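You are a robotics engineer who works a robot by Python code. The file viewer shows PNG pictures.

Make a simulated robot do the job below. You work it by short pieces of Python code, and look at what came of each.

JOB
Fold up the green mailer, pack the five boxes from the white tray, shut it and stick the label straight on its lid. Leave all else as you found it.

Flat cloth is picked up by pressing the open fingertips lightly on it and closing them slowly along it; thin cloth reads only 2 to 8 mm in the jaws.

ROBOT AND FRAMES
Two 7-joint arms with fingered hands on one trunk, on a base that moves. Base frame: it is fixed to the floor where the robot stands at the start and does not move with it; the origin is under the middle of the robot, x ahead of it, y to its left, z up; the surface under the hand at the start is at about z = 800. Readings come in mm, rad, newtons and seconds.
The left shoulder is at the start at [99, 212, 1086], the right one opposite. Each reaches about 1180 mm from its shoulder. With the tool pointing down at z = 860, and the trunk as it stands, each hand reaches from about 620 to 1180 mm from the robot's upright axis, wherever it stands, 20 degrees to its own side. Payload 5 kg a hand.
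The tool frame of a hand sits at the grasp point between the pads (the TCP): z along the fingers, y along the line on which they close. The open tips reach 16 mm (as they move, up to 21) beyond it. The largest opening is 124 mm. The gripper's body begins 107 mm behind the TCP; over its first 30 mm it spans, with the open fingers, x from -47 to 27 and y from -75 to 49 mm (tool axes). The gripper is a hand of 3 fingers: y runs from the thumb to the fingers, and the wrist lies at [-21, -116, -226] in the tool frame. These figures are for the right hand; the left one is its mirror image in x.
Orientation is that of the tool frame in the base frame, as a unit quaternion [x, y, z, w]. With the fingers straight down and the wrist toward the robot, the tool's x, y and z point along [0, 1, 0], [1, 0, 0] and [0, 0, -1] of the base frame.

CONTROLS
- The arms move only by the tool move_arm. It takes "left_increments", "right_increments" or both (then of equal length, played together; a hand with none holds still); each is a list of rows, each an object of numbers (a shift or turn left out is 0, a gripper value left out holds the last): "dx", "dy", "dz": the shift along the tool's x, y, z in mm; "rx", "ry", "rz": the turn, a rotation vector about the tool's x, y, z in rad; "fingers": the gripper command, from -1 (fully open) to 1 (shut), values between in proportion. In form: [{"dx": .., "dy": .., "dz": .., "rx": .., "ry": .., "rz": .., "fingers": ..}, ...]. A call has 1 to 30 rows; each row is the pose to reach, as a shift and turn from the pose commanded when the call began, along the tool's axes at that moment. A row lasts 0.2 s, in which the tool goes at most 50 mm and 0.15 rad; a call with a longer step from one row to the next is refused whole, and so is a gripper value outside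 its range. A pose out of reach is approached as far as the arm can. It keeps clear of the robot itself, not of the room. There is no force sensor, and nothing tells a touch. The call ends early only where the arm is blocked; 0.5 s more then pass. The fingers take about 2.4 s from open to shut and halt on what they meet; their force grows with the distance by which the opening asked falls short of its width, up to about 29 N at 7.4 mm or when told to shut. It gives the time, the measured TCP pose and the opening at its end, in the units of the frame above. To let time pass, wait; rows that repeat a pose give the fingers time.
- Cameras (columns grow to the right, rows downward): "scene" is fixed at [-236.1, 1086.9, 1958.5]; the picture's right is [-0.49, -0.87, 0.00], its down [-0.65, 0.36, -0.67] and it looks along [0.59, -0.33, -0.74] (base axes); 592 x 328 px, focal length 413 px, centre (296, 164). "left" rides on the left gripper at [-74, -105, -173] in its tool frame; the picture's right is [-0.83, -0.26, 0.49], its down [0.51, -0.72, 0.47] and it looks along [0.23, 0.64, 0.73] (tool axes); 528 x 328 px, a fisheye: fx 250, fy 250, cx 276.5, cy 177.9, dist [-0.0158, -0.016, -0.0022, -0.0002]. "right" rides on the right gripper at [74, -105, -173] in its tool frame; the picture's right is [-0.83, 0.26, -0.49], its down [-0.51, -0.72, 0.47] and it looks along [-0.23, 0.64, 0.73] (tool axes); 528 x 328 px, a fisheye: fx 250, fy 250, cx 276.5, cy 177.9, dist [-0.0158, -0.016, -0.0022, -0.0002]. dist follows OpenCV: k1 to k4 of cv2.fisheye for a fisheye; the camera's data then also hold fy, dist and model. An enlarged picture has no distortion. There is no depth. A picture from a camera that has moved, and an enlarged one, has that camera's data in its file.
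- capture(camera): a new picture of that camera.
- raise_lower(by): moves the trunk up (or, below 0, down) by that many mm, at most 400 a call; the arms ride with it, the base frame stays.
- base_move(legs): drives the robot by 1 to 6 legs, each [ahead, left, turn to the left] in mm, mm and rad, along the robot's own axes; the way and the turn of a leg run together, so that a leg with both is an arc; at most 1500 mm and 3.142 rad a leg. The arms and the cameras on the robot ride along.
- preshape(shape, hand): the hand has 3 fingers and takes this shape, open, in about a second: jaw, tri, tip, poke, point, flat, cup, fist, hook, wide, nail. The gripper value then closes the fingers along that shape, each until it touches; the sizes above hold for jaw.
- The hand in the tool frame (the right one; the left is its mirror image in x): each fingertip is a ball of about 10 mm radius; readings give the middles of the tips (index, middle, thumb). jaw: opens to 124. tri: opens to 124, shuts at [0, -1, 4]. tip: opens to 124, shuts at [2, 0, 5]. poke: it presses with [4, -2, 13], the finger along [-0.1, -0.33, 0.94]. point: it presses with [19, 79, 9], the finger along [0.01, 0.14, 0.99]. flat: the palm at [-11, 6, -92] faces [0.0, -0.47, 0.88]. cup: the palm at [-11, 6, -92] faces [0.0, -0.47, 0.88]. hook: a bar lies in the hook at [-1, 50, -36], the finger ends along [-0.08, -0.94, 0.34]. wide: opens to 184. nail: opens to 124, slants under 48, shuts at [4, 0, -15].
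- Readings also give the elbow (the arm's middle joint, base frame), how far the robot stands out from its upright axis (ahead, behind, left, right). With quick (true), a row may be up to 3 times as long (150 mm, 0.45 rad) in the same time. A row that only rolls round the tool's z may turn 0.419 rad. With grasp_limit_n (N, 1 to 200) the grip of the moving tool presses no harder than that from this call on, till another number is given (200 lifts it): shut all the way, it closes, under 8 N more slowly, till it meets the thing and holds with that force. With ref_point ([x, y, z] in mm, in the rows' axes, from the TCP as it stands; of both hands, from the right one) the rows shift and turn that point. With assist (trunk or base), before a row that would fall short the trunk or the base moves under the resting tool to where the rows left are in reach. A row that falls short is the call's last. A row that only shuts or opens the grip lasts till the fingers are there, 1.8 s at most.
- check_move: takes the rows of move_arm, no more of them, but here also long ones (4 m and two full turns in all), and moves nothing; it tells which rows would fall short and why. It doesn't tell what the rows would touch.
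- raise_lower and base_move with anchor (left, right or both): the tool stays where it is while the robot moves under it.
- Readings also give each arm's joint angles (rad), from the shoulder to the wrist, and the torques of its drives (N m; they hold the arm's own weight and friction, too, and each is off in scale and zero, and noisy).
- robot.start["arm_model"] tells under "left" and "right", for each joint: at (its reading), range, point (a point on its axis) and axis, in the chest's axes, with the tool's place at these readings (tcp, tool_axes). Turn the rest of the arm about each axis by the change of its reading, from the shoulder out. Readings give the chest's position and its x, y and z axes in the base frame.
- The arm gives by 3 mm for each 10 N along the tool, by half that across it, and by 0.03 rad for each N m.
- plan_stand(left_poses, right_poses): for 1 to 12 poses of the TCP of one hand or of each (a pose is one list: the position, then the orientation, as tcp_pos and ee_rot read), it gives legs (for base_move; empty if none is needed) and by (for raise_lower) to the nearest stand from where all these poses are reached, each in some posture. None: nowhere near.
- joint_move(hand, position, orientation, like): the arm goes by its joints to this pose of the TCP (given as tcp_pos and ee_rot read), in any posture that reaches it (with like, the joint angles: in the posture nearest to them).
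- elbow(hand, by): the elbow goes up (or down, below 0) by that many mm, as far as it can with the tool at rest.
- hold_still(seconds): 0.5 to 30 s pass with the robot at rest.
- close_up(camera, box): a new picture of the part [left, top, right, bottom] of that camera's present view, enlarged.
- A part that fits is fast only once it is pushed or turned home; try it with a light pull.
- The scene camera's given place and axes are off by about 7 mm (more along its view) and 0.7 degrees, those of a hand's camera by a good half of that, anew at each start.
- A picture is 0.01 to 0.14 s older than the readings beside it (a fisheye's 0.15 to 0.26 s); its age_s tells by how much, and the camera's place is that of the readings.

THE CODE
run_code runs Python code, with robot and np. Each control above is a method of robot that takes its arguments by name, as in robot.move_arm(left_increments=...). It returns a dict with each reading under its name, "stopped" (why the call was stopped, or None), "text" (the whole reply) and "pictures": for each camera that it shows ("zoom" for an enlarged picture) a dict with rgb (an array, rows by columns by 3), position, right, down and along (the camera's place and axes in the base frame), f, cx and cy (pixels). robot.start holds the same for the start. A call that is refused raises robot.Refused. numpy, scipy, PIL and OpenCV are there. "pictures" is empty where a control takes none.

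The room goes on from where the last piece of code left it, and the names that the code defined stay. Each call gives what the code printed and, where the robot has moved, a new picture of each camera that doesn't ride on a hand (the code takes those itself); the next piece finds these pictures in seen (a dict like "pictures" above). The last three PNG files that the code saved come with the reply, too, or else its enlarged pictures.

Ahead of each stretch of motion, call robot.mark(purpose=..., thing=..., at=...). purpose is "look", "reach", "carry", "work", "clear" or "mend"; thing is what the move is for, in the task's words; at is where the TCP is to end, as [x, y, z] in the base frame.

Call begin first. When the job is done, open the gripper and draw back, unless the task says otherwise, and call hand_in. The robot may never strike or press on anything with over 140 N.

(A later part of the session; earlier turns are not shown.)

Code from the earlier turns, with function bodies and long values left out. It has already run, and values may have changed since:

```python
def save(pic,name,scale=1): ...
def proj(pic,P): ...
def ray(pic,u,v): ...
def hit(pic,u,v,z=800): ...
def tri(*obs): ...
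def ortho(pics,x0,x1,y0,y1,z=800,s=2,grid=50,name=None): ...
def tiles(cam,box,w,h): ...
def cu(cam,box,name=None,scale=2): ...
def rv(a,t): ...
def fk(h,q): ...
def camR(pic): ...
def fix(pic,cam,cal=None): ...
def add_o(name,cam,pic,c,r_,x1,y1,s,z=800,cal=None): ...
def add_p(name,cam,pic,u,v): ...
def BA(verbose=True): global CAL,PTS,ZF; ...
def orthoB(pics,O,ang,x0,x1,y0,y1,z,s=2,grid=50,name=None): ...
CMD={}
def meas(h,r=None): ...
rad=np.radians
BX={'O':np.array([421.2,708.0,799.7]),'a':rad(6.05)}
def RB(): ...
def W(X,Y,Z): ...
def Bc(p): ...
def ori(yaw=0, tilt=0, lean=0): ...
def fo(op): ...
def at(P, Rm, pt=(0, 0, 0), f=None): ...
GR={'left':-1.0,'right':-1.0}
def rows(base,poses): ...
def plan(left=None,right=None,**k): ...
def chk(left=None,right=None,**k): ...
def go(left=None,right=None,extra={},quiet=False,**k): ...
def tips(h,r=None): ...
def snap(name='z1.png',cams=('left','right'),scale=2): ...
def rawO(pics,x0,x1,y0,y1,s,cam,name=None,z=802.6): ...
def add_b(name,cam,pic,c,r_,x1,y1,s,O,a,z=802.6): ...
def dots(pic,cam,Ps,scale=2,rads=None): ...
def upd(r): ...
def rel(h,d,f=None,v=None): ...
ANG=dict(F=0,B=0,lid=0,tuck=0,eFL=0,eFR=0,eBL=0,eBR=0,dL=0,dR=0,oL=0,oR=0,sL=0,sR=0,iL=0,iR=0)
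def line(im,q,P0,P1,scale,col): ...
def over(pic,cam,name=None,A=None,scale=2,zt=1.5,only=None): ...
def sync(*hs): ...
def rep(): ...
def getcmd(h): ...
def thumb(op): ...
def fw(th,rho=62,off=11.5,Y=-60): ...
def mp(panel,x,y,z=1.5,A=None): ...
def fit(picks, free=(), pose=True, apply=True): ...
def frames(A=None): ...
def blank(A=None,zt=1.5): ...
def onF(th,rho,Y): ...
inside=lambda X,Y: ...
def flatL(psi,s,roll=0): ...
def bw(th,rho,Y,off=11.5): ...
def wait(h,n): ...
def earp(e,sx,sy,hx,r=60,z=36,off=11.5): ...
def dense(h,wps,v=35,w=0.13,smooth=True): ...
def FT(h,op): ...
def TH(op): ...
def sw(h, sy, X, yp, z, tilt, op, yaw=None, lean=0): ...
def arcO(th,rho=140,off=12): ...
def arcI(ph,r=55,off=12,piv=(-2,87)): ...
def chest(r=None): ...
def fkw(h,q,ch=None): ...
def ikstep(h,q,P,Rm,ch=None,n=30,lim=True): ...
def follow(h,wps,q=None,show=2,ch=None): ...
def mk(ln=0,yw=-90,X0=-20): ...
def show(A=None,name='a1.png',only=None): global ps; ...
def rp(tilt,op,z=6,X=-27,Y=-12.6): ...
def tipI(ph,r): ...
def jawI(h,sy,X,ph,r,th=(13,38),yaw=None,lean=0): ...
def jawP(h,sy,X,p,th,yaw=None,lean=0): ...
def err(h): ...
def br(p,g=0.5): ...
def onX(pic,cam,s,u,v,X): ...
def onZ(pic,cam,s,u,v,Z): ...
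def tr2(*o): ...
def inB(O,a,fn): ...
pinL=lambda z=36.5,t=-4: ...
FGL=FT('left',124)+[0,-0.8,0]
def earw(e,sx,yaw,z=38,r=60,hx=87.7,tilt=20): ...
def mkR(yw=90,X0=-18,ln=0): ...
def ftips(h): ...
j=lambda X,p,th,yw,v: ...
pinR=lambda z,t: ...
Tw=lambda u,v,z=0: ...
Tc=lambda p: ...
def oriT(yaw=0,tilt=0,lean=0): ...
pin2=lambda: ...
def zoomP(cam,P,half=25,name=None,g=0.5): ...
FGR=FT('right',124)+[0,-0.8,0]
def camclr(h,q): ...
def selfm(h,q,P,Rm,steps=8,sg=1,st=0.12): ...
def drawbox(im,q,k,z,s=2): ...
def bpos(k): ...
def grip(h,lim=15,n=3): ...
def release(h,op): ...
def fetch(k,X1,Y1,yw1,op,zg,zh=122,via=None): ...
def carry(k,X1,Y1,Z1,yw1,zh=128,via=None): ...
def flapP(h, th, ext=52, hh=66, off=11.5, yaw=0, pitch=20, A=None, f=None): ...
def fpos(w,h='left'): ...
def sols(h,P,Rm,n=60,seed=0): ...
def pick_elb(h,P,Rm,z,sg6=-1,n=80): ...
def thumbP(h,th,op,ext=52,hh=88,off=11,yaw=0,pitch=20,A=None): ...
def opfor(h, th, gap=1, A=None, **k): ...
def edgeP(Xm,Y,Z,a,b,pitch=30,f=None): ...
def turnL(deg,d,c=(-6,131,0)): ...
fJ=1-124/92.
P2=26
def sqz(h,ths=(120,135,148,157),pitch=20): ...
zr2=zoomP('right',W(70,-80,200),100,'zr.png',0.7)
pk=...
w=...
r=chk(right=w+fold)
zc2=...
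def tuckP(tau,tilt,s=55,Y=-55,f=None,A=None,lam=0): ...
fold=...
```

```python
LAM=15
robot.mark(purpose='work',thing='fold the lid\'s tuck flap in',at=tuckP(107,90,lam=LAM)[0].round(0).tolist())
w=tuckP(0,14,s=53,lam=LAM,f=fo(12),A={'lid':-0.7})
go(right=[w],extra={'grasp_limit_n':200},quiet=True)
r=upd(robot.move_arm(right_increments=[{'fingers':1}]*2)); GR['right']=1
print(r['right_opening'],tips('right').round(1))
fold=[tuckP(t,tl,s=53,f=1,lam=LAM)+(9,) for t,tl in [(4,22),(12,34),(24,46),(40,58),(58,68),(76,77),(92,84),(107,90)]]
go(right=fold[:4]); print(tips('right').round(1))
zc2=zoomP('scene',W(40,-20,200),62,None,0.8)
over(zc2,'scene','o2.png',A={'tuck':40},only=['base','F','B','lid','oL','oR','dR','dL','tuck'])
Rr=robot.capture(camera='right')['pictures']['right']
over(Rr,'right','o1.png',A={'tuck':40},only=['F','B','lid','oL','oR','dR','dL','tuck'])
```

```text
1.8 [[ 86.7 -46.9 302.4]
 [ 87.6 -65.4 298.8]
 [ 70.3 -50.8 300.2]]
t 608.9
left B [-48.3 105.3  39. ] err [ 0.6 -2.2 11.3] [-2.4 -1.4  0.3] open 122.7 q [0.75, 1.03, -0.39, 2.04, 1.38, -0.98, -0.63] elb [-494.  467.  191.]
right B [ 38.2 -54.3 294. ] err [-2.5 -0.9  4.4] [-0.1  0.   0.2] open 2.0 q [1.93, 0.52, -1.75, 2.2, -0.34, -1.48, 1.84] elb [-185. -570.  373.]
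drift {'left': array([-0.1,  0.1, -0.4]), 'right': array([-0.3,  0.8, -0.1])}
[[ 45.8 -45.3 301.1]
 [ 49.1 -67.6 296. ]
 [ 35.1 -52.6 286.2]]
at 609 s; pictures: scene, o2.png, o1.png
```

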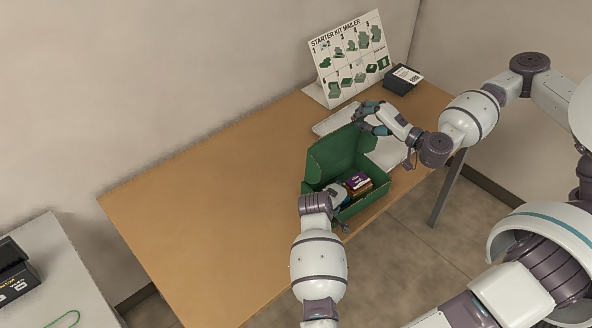

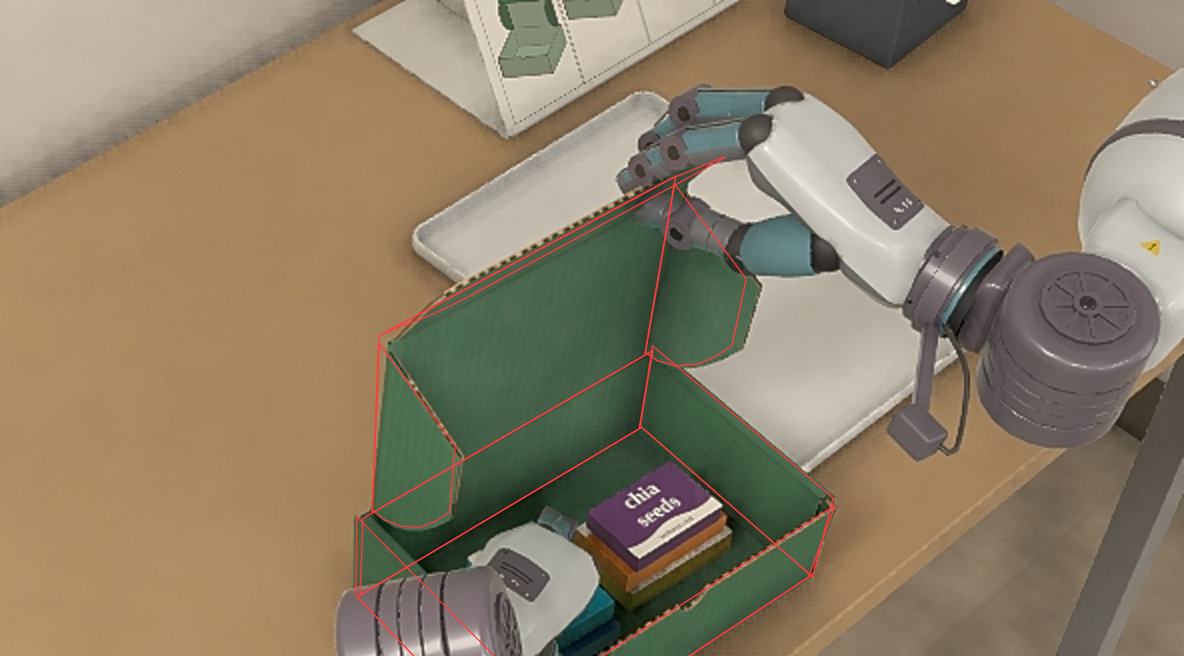

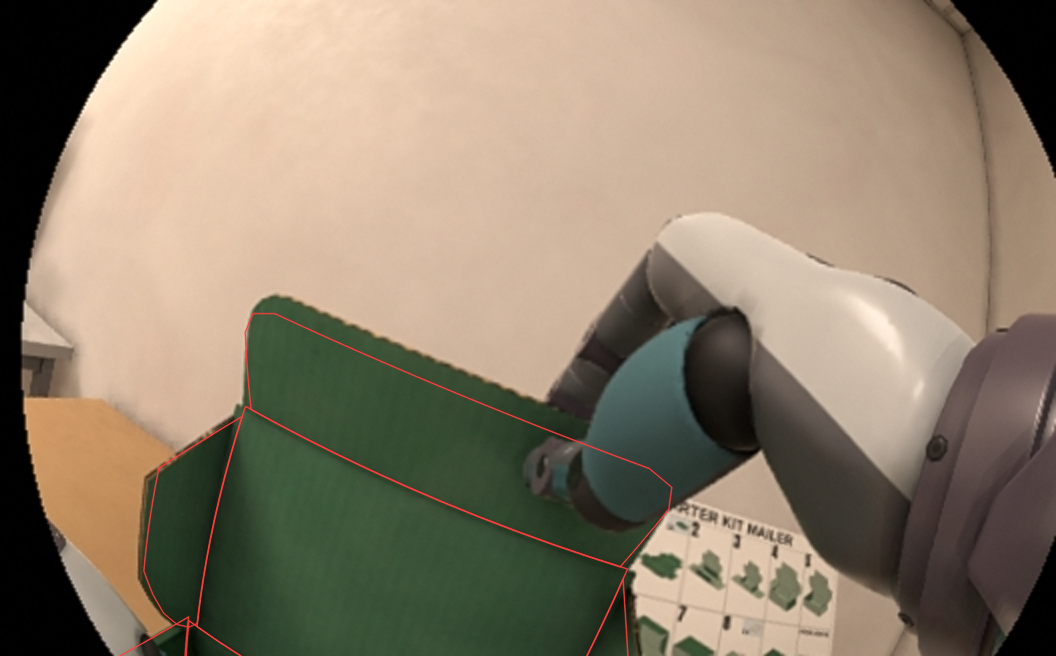

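```python
fold2=[tuckP(t,tl,s=53,f=1,lam=LAM)+(9,) for t,tl in [(58,68),(76,77),(94,85),(110,92)]]
r=chk(right=fold2)
if 'every row' in r['text']:
    go(right=fold2); print(tips('right').round(1))
    zc2=zoomP('scene',W(40,-20,200),52,'zc.png',0.8)
    Rr=robot.capture(camera='right')['pictures']['right']; save(br(Rr,0.7),'r.png',2)
    L=robot.capture(camera='left')['pictures']['left']; save(br(L,0.7),'l.png',2)
```

```text
8 rows: every row is in reach
right fingertips at the last pose, as now bent (base frame): [[515.0, 462.0, 1038.0], [524.0, 440.0, 1036.0], [516.0, 455.0, 1020.0]]
t 610.9
left B [-48.6 105.7  38.9] err [ 0.4 -1.8 11.2] [-2.4 -1.4  0.3] open 122.7 q [0.75, 1.03, -0.39, 2.03, 1.38, -0.98, -0.64] elb [-494.  471.  190.]
right B [ 21.  -54.4 230.9] err [-5.1  0.8  3. ] [ 0.1 -0.8  0.3] open 1.0 q [1.78, 0.42, -2.02, 1.93, -1.18, -1.68, 2.0] elb [-187. -534.  294.]
drift {'left': array([0., 0., 0.]), 'right': array([ 0.4, -1.1, -0.3])}
[[ 22.  -44.4 237.6]
 [ 29.6 -68.3 240.5]
 [ 24.  -53.1 221.1]]
at 611 s; pictures: scene, zc.png, r.png, l.png
```

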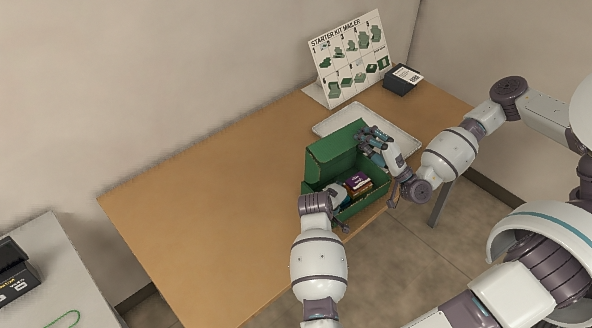

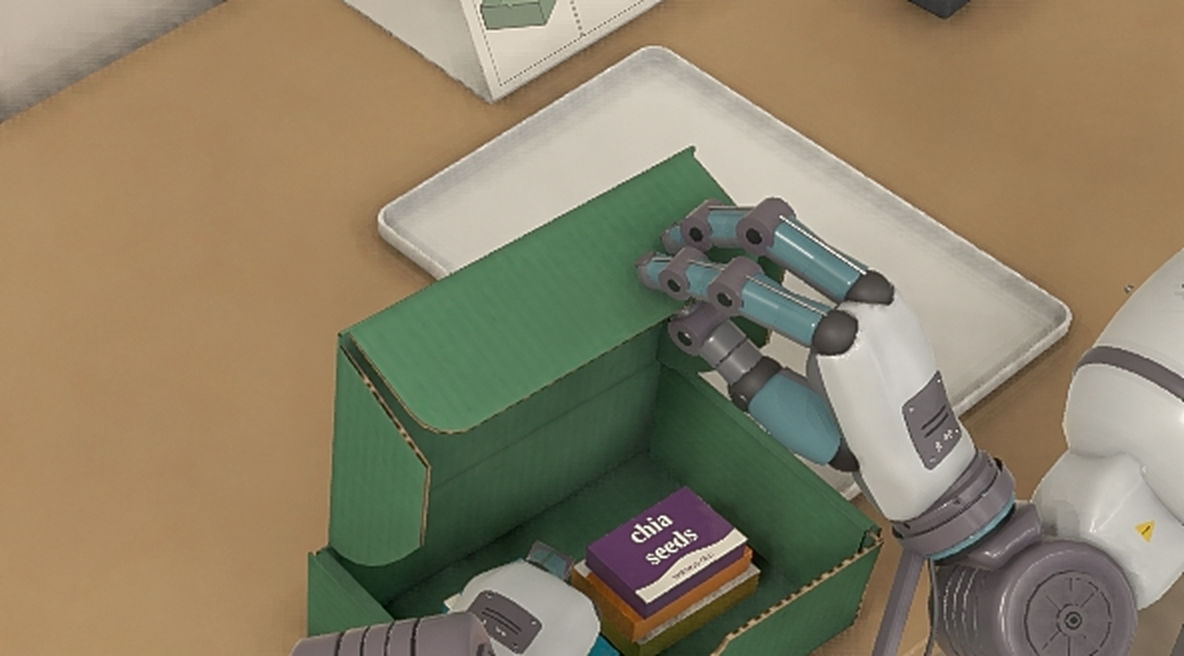

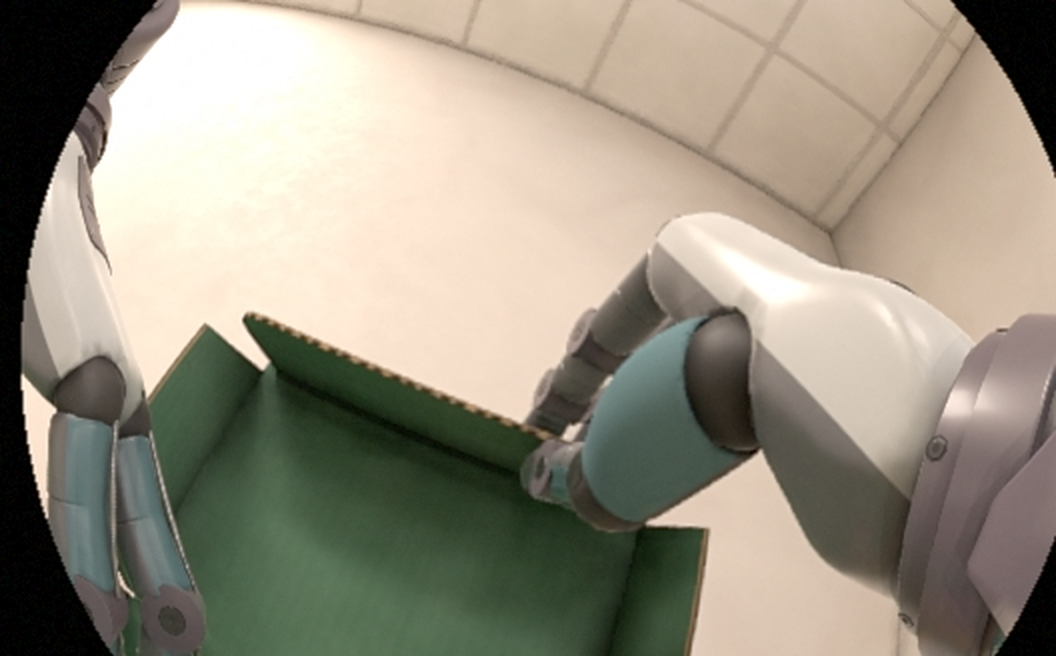

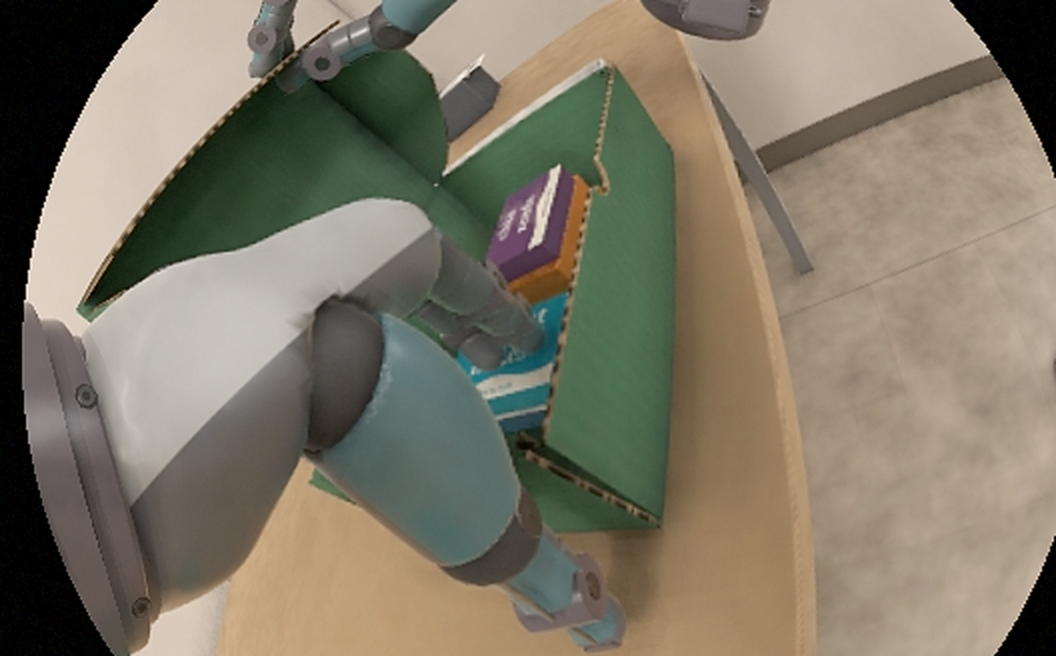

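```python
zr3=cu('right',[270,215,400,328],'zr.png',2)
zl3=cu('left',[130,0,260,120],'zl.png',2)
zl3=br(zl3,0.6); save(zl3,'zl.png',2); zr3=br(zr3,0.6); save(zr3,'zr.png',2)
```

```text
at 611 s; pictures: zl.png, zr.png
```

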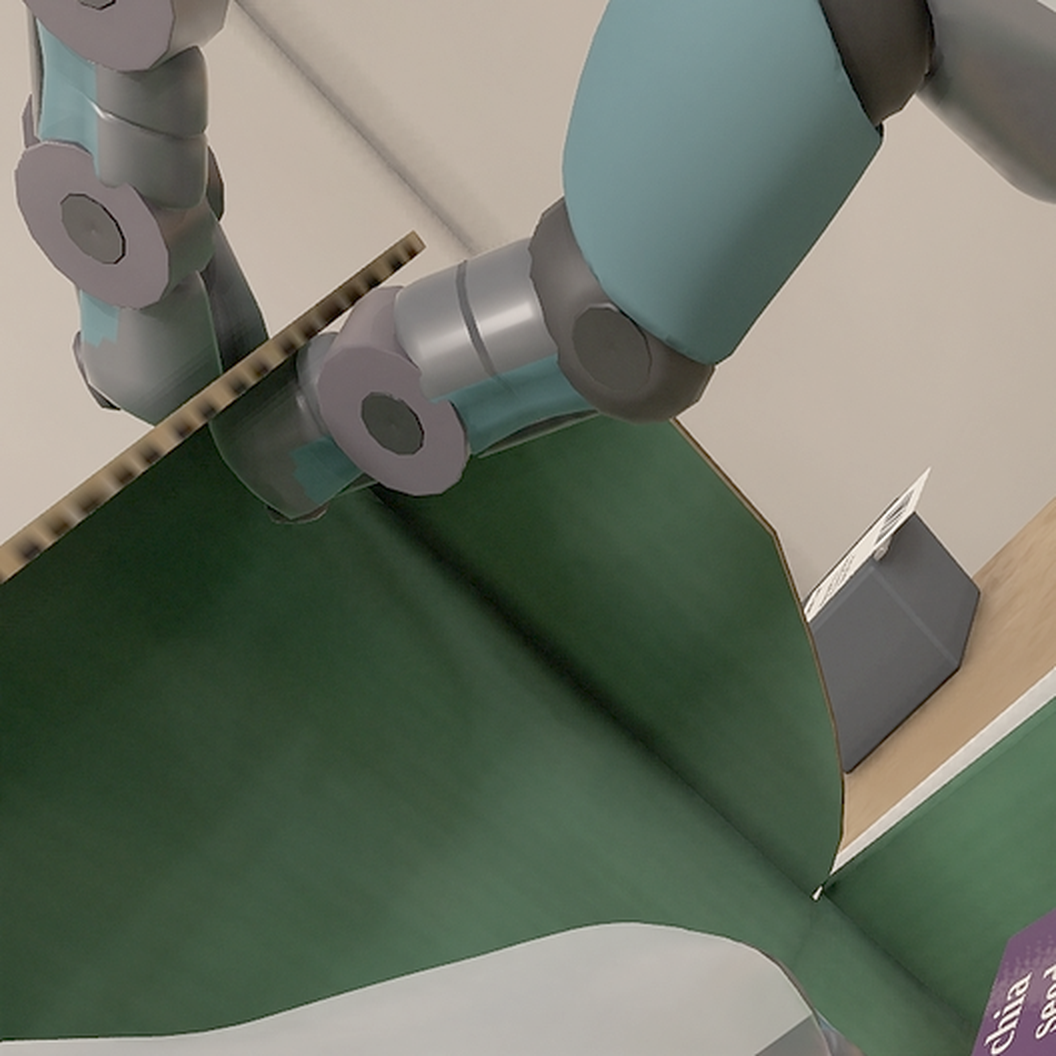

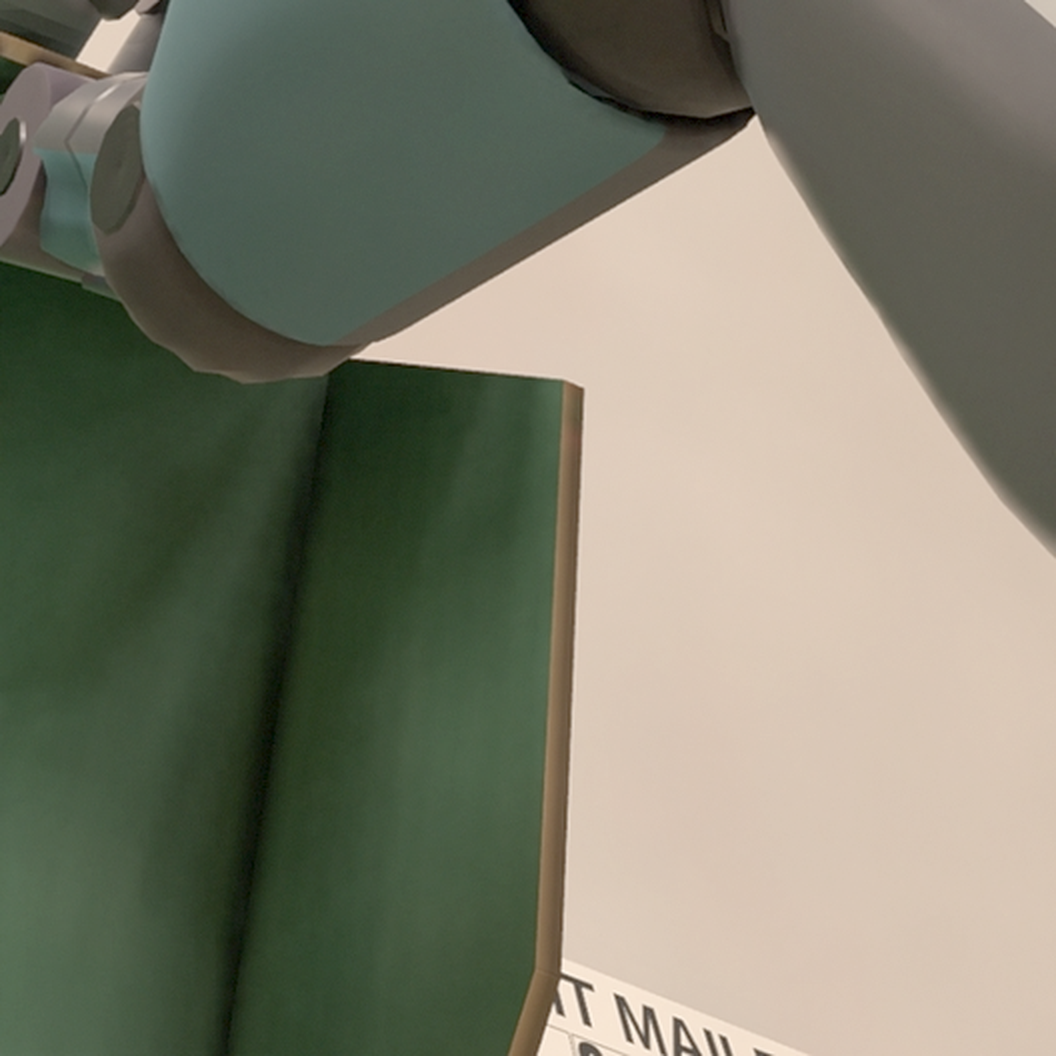

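```python
pk=[(zr3,'right',2,573,384,'dR',298,-190,1.5),(zr3,'right',2,548,972,'dR',237.5,-190,1.5),(zl3,'left',2,775,532,'dR',237.5,-190,1.5),(zl3,'left',2,818,892,'lid',166,-118,3),
(Rr,'right',2,205,325,'dL',298,190,1.5),(Rr,'right',2,270,362,'lid',330.5,116,3),
(zc2,'scene',2,341,335,'lid',330.5,118,1.5),(zc2,'scene',2,694,148,'lid',330.5,-118,1.5),(zc2,'scene',2,429,467,'dL',298,190,1.5),(zc2,'scene',2,423,545,'dL',237.5,190,1.5),(zc2,'scene',2,881,540,'F',-165.5,-125.5,1.5),(zc2,'scene',2,466,429,'tuck',406,93,1.5),(zc2,'scene',2,770,340,'dR',237.5,-190,1.5),
(L,'left',2,610,68,'F',-165.5,-125.5,1.5),(L,'left',2,546,447,'F',-165.5,125.5,1.5),(L,'left',2,661,524,'base',-86,129,0),(L,'left',2,674,152,'base',-86,-129,0)]
ANG['tuck']=105
fit(pk,free=('F','B','lid','tuck','dL','dR'))
```

```text
shift [ 1.1  0.2 -0.1] {'F': 85.2, 'B': 93.0, 'lid': -2.0, 'tuck': 104.8, 'dL': 90.8, 'dR': 85.0} res [0.8 0.7 0.8 2.1 2.2 3.3 1.8 0.7 1.  1.5 0.6 1.8 2.  1.7 1.9 1.6 1.2]
pose [482.3 502.9 800. ] 8.129988261069684
at 611 s; pictures: none, as the robot has not moved
```

```python
ANG.update(tuck=53,B=92.5,lid=-1.5)
def lidP(phi,tilt,a=38,off=11,Y=-6,op=124,A=None):
    # fingertips on the lid's outer face, lid leaning phi from the vertical
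    AA={**(A or {})}; AA['lid']=phi+90-AA.get('B',ANG['B'])
    P=(frames(AA)['lid']@np.array([330.5-a,Y,1.5-off,1]))[:3]
    return at(P,ori(0,tilt),FT('right',op) if op<124 else FGR,fo(op))
back=[tuckP(t,tl,s=53,f=1,lam=LAM)+(12,) for t,tl in [(90,83),(72,73),(57,62)]]
op_=[tuckP(54,52,s=56,f=fo(70),lam=10),at((100,-28,310),ori(0,24)@rv([0,1,0],rad(4)),FGR,-1),at((107,-10,262),ori(0,2),FGR,-1),lidP(1,-4,off=20)+(20,)]
r=chk(right=back+op_); q=follow('right',back+op_,show=4)
if 'every row' in r['text']:
    robot.mark(purpose='reach',thing='back of the mailer\'s lid',at=op_[-1][0].round(0).tolist())
    go(right=back+op_); print(tips('right').round(1))
    zc2=zoomP('scene',W(40,-20,200),62,None,0.8)
    over(zc2,'scene','o2.png',only=['base','F','B','lid','oL','oR','dR','dL','tuck'])
    L=robot.capture(camera='left')['pictures']['left']
    over(br(L,0.7),'left','o1.png',only=['F','lid','dR','tuck'])
```

```text
23 rows: every row is in reach
right fingertips at the last pose, as now bent (base frame): [[515.0, 515.0, 1015.0], [521.0, 490.0, 1013.0], [500.0, 504.0, 1017.0]]
1 [ 1.8  0.5 -2.   2.  -1.1 -1.6  2. ] 0.0 elb [-190. -544.  304.]
5 [ 1.9  0.5 -1.8  2.2 -0.5 -1.5  1.9] 0.0 elb [-189. -568.  353.]
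9 [ 1.9  0.5 -1.7  2.2 -0.3 -1.6  1.8] 0.0 elb [-183. -560.  363.]
13 [ 1.9  0.5 -1.7  2.2 -0.1 -1.6  1.7] 0.0 elb [-176. -549.  377.]
17 [ 2.   0.4 -1.5  2.1  0.4 -1.6  1.6] 0.0 elb [-159. -511.  403.]
21 [ 2.   0.3 -1.4  1.8  0.9 -1.7  1.4] 0.0 elb [-145. -460.  408.]
23 [ 1.9  0.3 -1.4  1.8  0.9 -1.7  1.4] 0.0 elb [-146. -456.  385.]
t 616.0
left B [-49.5 105.1  38.9] err [ 0.9 -2.  11.2] [-2.4 -1.3  0. ] open 122.7 q [0.75, 1.03, -0.39, 2.03, 1.39, -0.98, -0.64] elb [-493.  464.  191.]
right B [ 28.2  -2.3 219.3] err [ 0.2 -0.5  0.3] [ 0.  -0.2 -0. ] open 117.5 q [1.94, 0.26, -1.4, 1.78, 0.91, -1.66, 1.41] elb [-144. -457.  384.]
drift {'left': array([0., 0., 0.]), 'right': array([-0. ,  0.7, -0.1])}
[[ 98.5   7.2 211.5]
 [ 98.4 -18.  209.6]
 [-43.3  -3.1 221.1]]
at 620 s; pictures: scene, o2.png, o1.png
```

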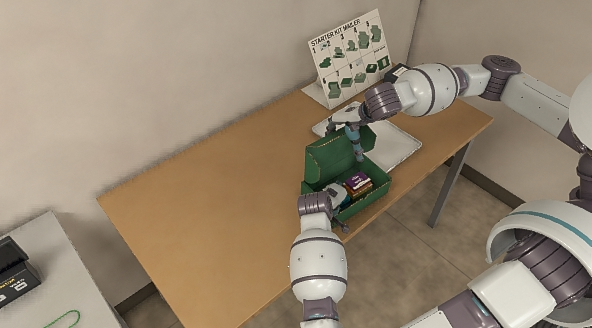

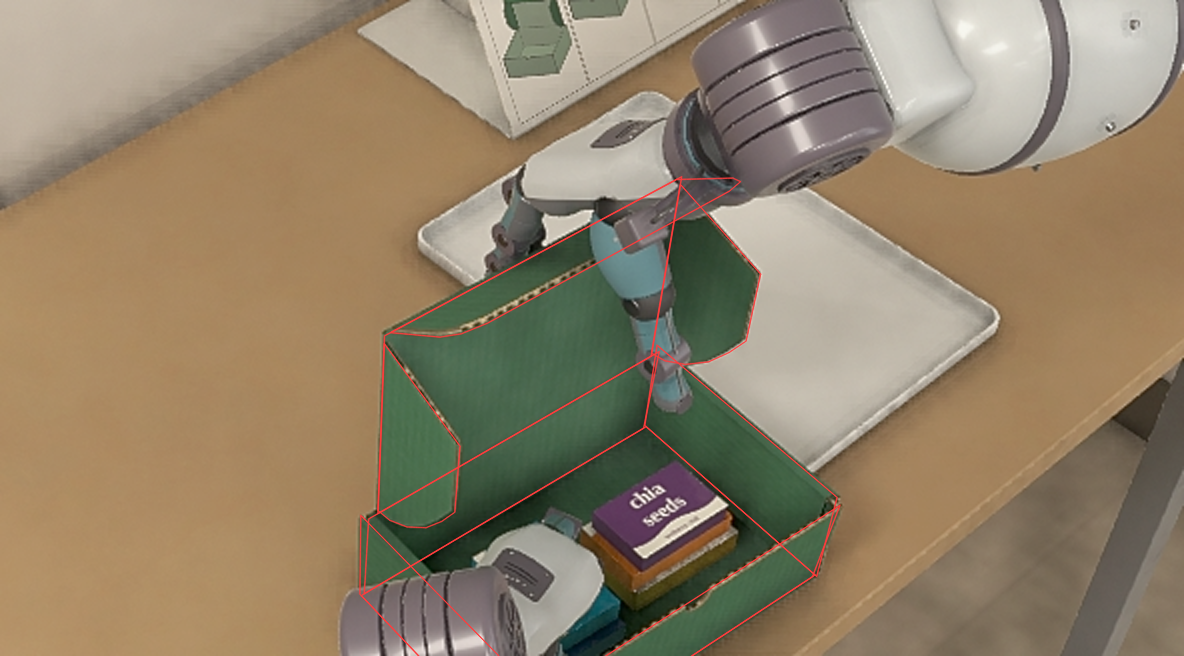

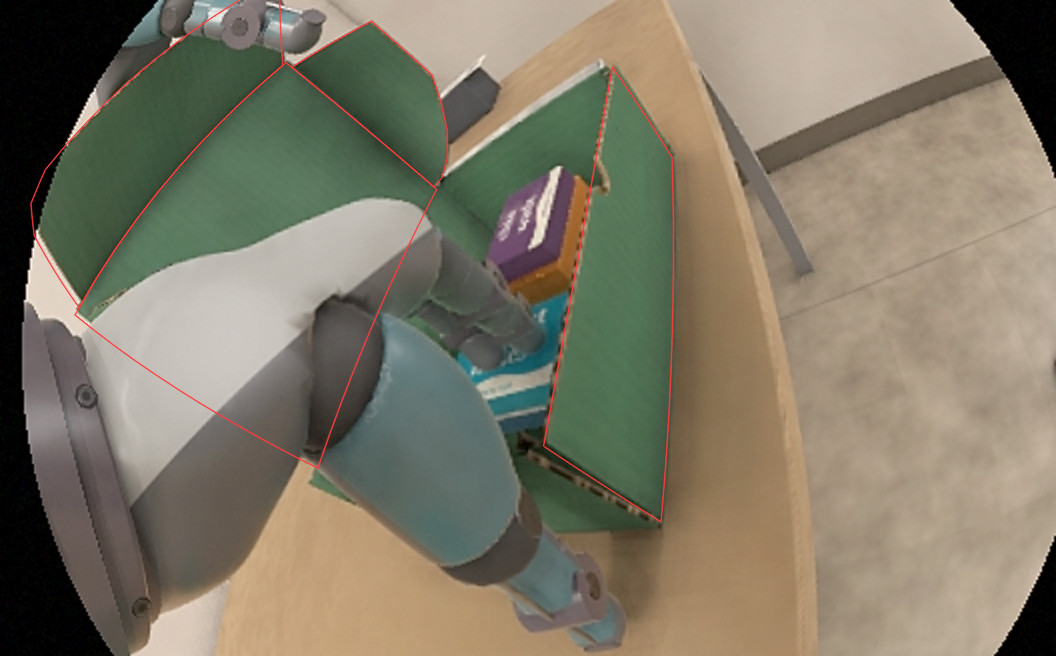

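```python
def aof(phi,tilt): return 38+0.175*((phi-1)-(tilt+4))*0.9
pull=[lidP(p_,t_,a=aof(p_,t_))+(10,) for p_,t_ in [(2,-4),(10,-5),(18,-7),(26,-9)]]
later=[lidP(p_,t_,a=aof(p_,t_)) for p_,t_ in [(36,-12),(47,-14)]]
wl=[at((-17.5,44,32),ori(-65,6,20),FGL,fJ)]
r=chk(right=pull,left=wl); q=follow('right',pull+later,show=3)
if 'every row' in r['text']:
    robot.mark(purpose='work',thing='shut the mailer\'s lid',at=pull[-1][0].round(0).tolist())
    go(right=pull,left=wl); print(tips('right').round(1),tips('left').round(1))
    ANG['lid']=26+90-ANG['B']
    zc2=zoomP('scene',W(0,0,150),52,None,0.8)
    over(zc2,'scene','o2.png',only=['base','F','B','lid','oL','oR','dR','dL','tuck'])
    zl3=zoomP('left',W(45,-120,100),40,'zl.png',0.6)
    Rr=robot.capture(camera='right')['pictures']['right']; save(br(Rr,0.7),'r.png',2)
```

```text
7 rows: every row is in reach
left fingertips at the last pose, as now bent (base frame): [[448.0, 541.0, 827.0], [469.0, 549.0, 837.0], [381.0, 664.0, 819.0]]
right fingertips at the last pose, as now bent (base frame): [[518.0, 515.0, 998.0], [522.0, 490.0, 997.0], [380.0, 486.0, 1022.0]]
1 [ 1.9  0.3 -1.4  1.8  0.9 -1.7  1.4] 0.0 elb [-146. -457.  384.]
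4 [ 1.9  0.3 -1.4  1.9  0.9 -1.7  1.5] 0.0 elb [-147. -458.  381.]
7 [ 1.9  0.3 -1.4  1.9  1.  -1.7  1.5] 0.0 elb [-148. -458.  373.]
8 [ 1.9  0.3 -1.4  1.9  1.1 -1.8  1.5] 0.0 elb [-150. -459.  358.]
t 624.4
left B [-50.  104.2  41.6] err [-0.2 -2.8 13.6] [-3.1 -1.3 -0.4] open 122.1 q [0.66, 1.06, -0.37, 2.13, 1.19, -0.84, -0.62] elb [-518.  476.  198.]
right B [-31.4  -4.2 212.9] err [ 4.3 -1.2  0.2] [ 0.1 -0.2 -0.1] open 116.4 q [1.92, 0.27, -1.38, 1.88, 0.99, -1.73, 1.48] elb [-145. -461.  378.]
drift {'left': array([-0.1, -0.6,  0.1]), 'right': array([-3.6, -0.5,  0.1])}
[[  37.9    5.2  199.1]
 [  39.2  -19.5  196.8]
 [-102.6   -4.9  220.8]] [[-29.6  39.5  44.4]
 [ -7.5  44.8  54.8]
 [-76.8 171.   28.4]]
at 630 s; pictures: scene, o2.png, zl.png, r.png
```

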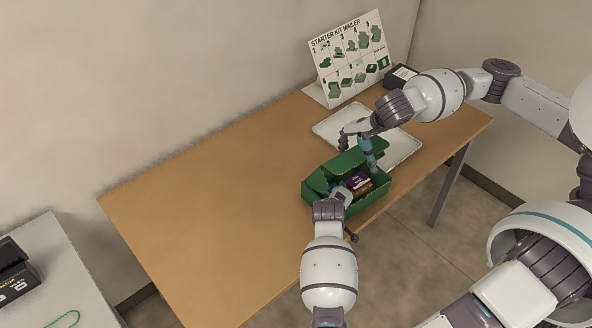

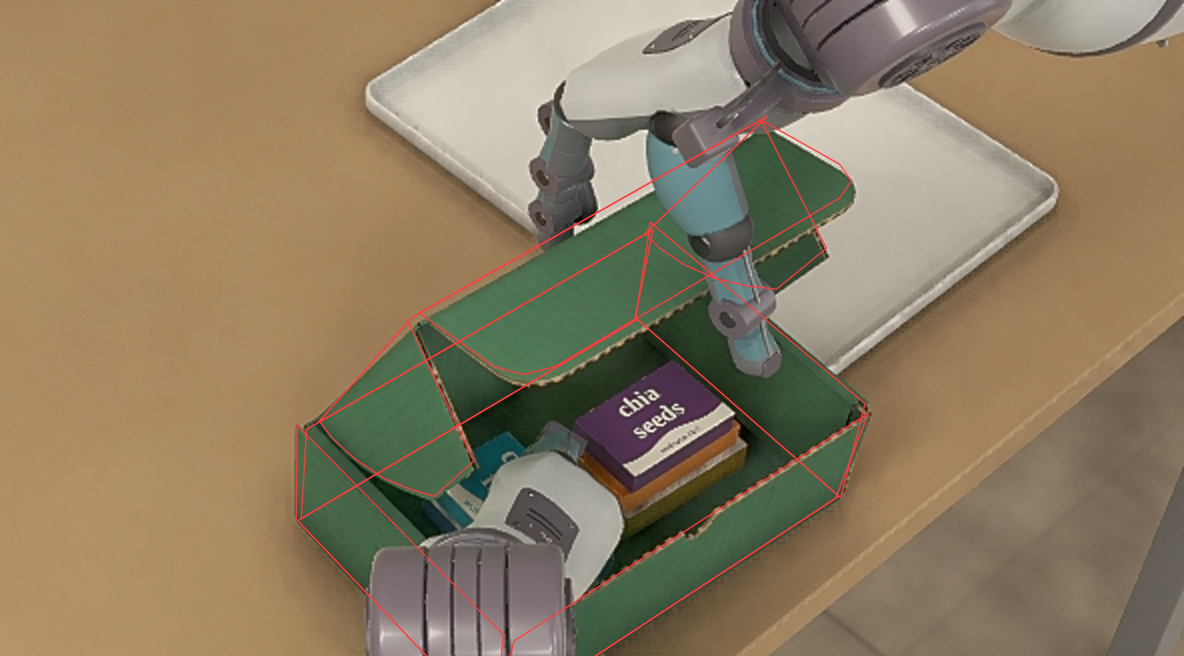

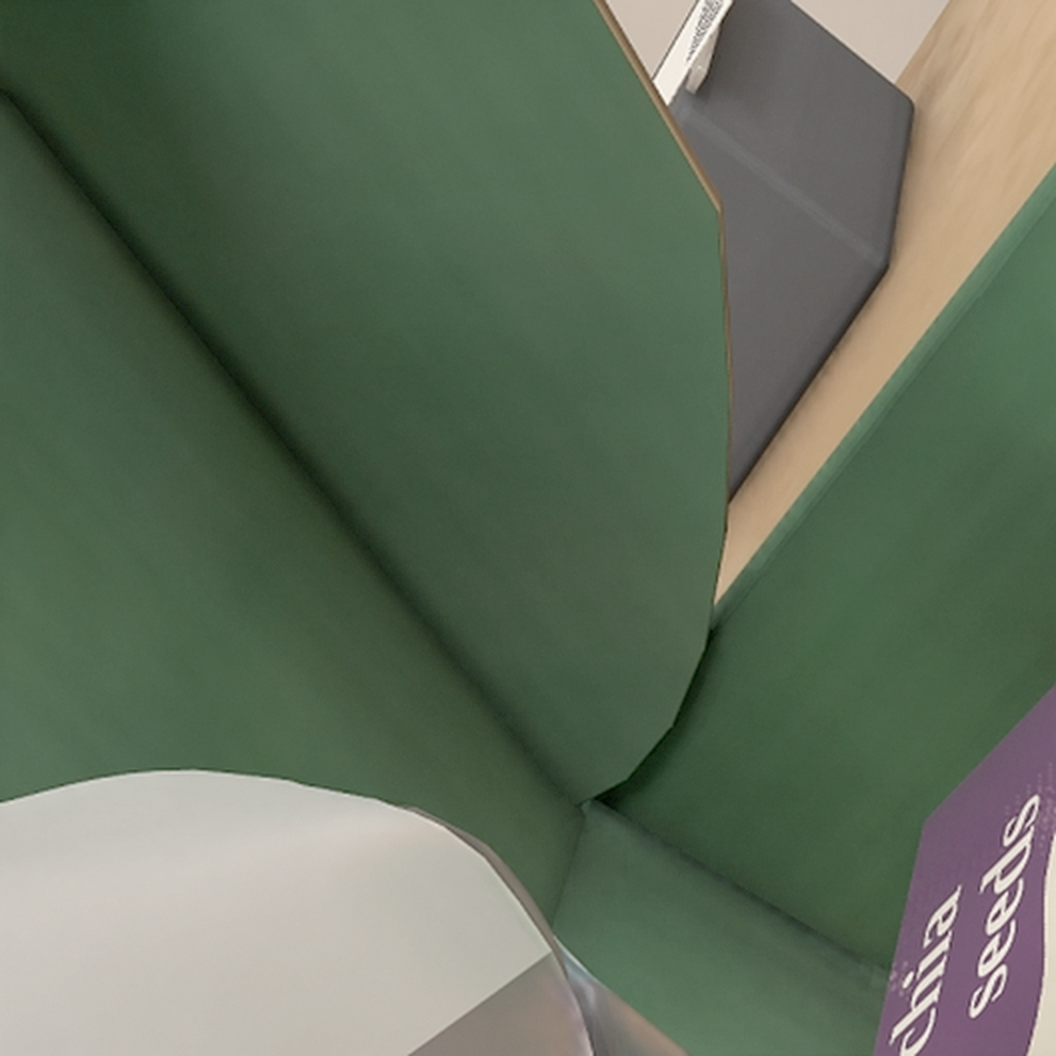

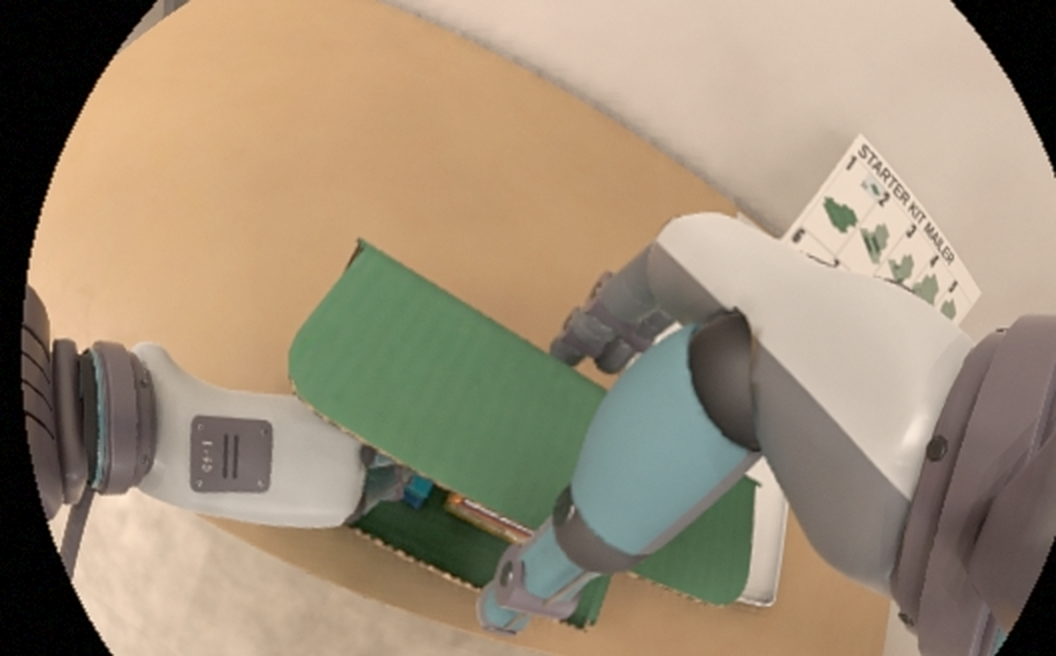

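```python
CMD['right']=pull[-1][:2]
wl=[at((-17,43,46),ori(-65,7,20),FGL,fJ)+(4,),at((-22,44,60),ori(-65,8,20),FGL,fJ)+(8,),at((-50,53,82),ori(-65,8,22),FGL,fJ)+(20,),at((-88,72,112),ori(-66,10,22),FGL,fJ)+(25,),at((-118,135,122),ori(-72,16,16),FGL,fJ),at((-80,182,128),ori(-82,22,6),FGL,fJ),at((-25,185,128),ori(-90,25,0),FGL,fJ)]
r=chk(left=wl); q=follow('left',wl,show=4)
if 'every row' in r['text']:
    robot.mark(purpose='clear',thing='the mailer (left hand)',at=wl[-1][0].round(0).tolist())
    go(left=wl,quiet=True); print(tips('right').round(1),tips('left').round(1))
    zc2=zoomP('scene',W(0,0,150),52,None,0.8)
    over(zc2,'scene','o2.png',only=['base','F','B','lid','oL','oR','dR','dL','tuck'])
    L=robot.capture(camera='left')['pictures']['left']
    over(br(L,0.7),'left','o1.png',only=['F','lid','dL','tuck','oL'])
```

```text
15 rows: every row is in reach
left fingertips at the last pose, as now bent (base frame): [[420.0, 685.0, 926.0], [444.0, 684.0, 929.0], [410.0, 813.0, 869.0]]
1 [ 0.7  1.1 -0.4  2.1  1.1 -0.9 -0.6] 0.0 elb [-512.  471.  193.]
5 [ 0.7  1.1 -0.4  2.1  1.2 -0.9 -0.6] 0.0 elb [-516.  479.  206.]
9 [ 0.3  1.4 -0.1  2.3  1.4 -0.6 -0.6] 0.0 elb [-573.  534.  337.]
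13 [ 0.5  1.3 -0.1  1.8  2.3 -1.1 -1.5] 0.0 elb [-556.  524.  299.]
15 [ 1.   1.1 -0.4  1.5  2.2 -1.5 -1.4] 0.0 elb [-449.  472.  231.]
[[  30.5    3.1  194.9]
 [  38.9  -20.3  195.2]
 [-101.2   -5.2  219.6]] [[-33.4 185.3 125.8]
 [ -9.6 183.3 126.8]
 [-25.3 316.2  67.2]]
at 640 s; pictures: scene, o2.png, o1.png
```

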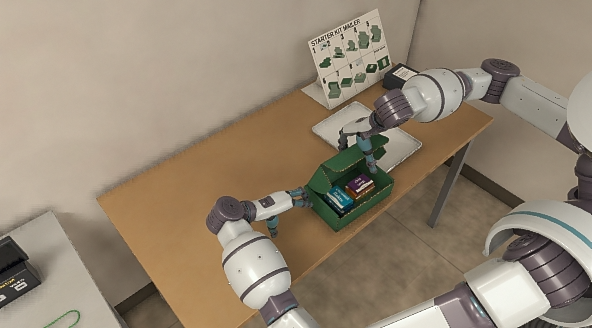

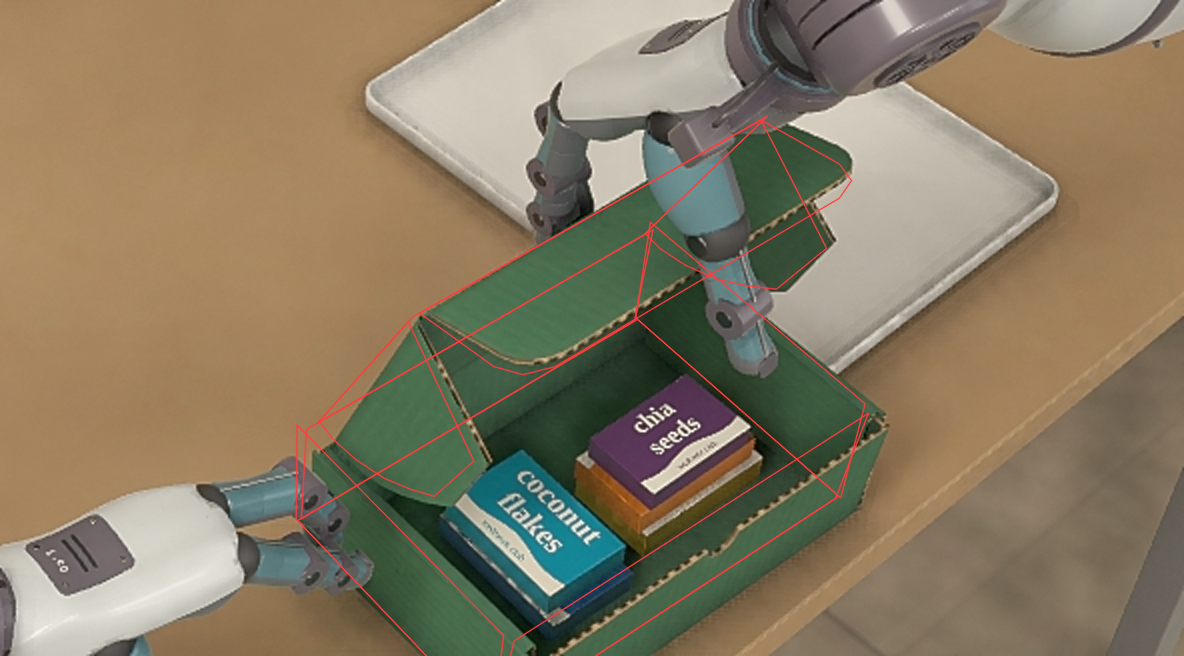

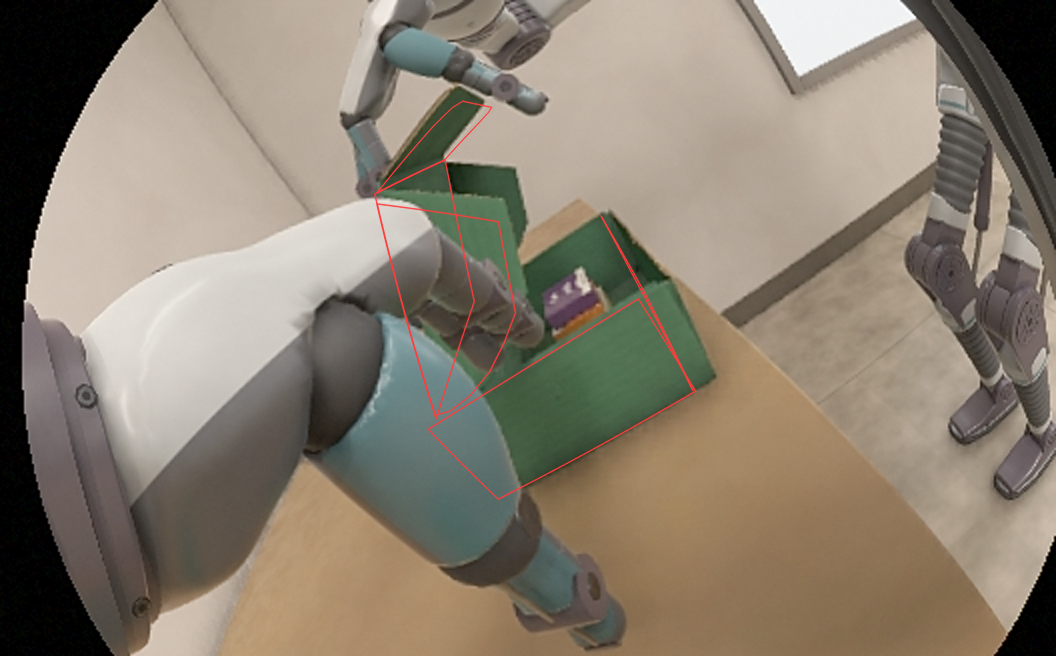

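```python
zc2=zoomP('scene',W(-20,30,90),42,'zc.png',0.8)
zl3=zoomP('left',W(-70,60,90),85,'zl.png',0.7)
Rr=robot.capture(camera='right')['pictures']['right']; save(br(Rr,0.7),'r.png',2)
```

```text
at 645 s; pictures: zc.png, zl.png, r.png
```

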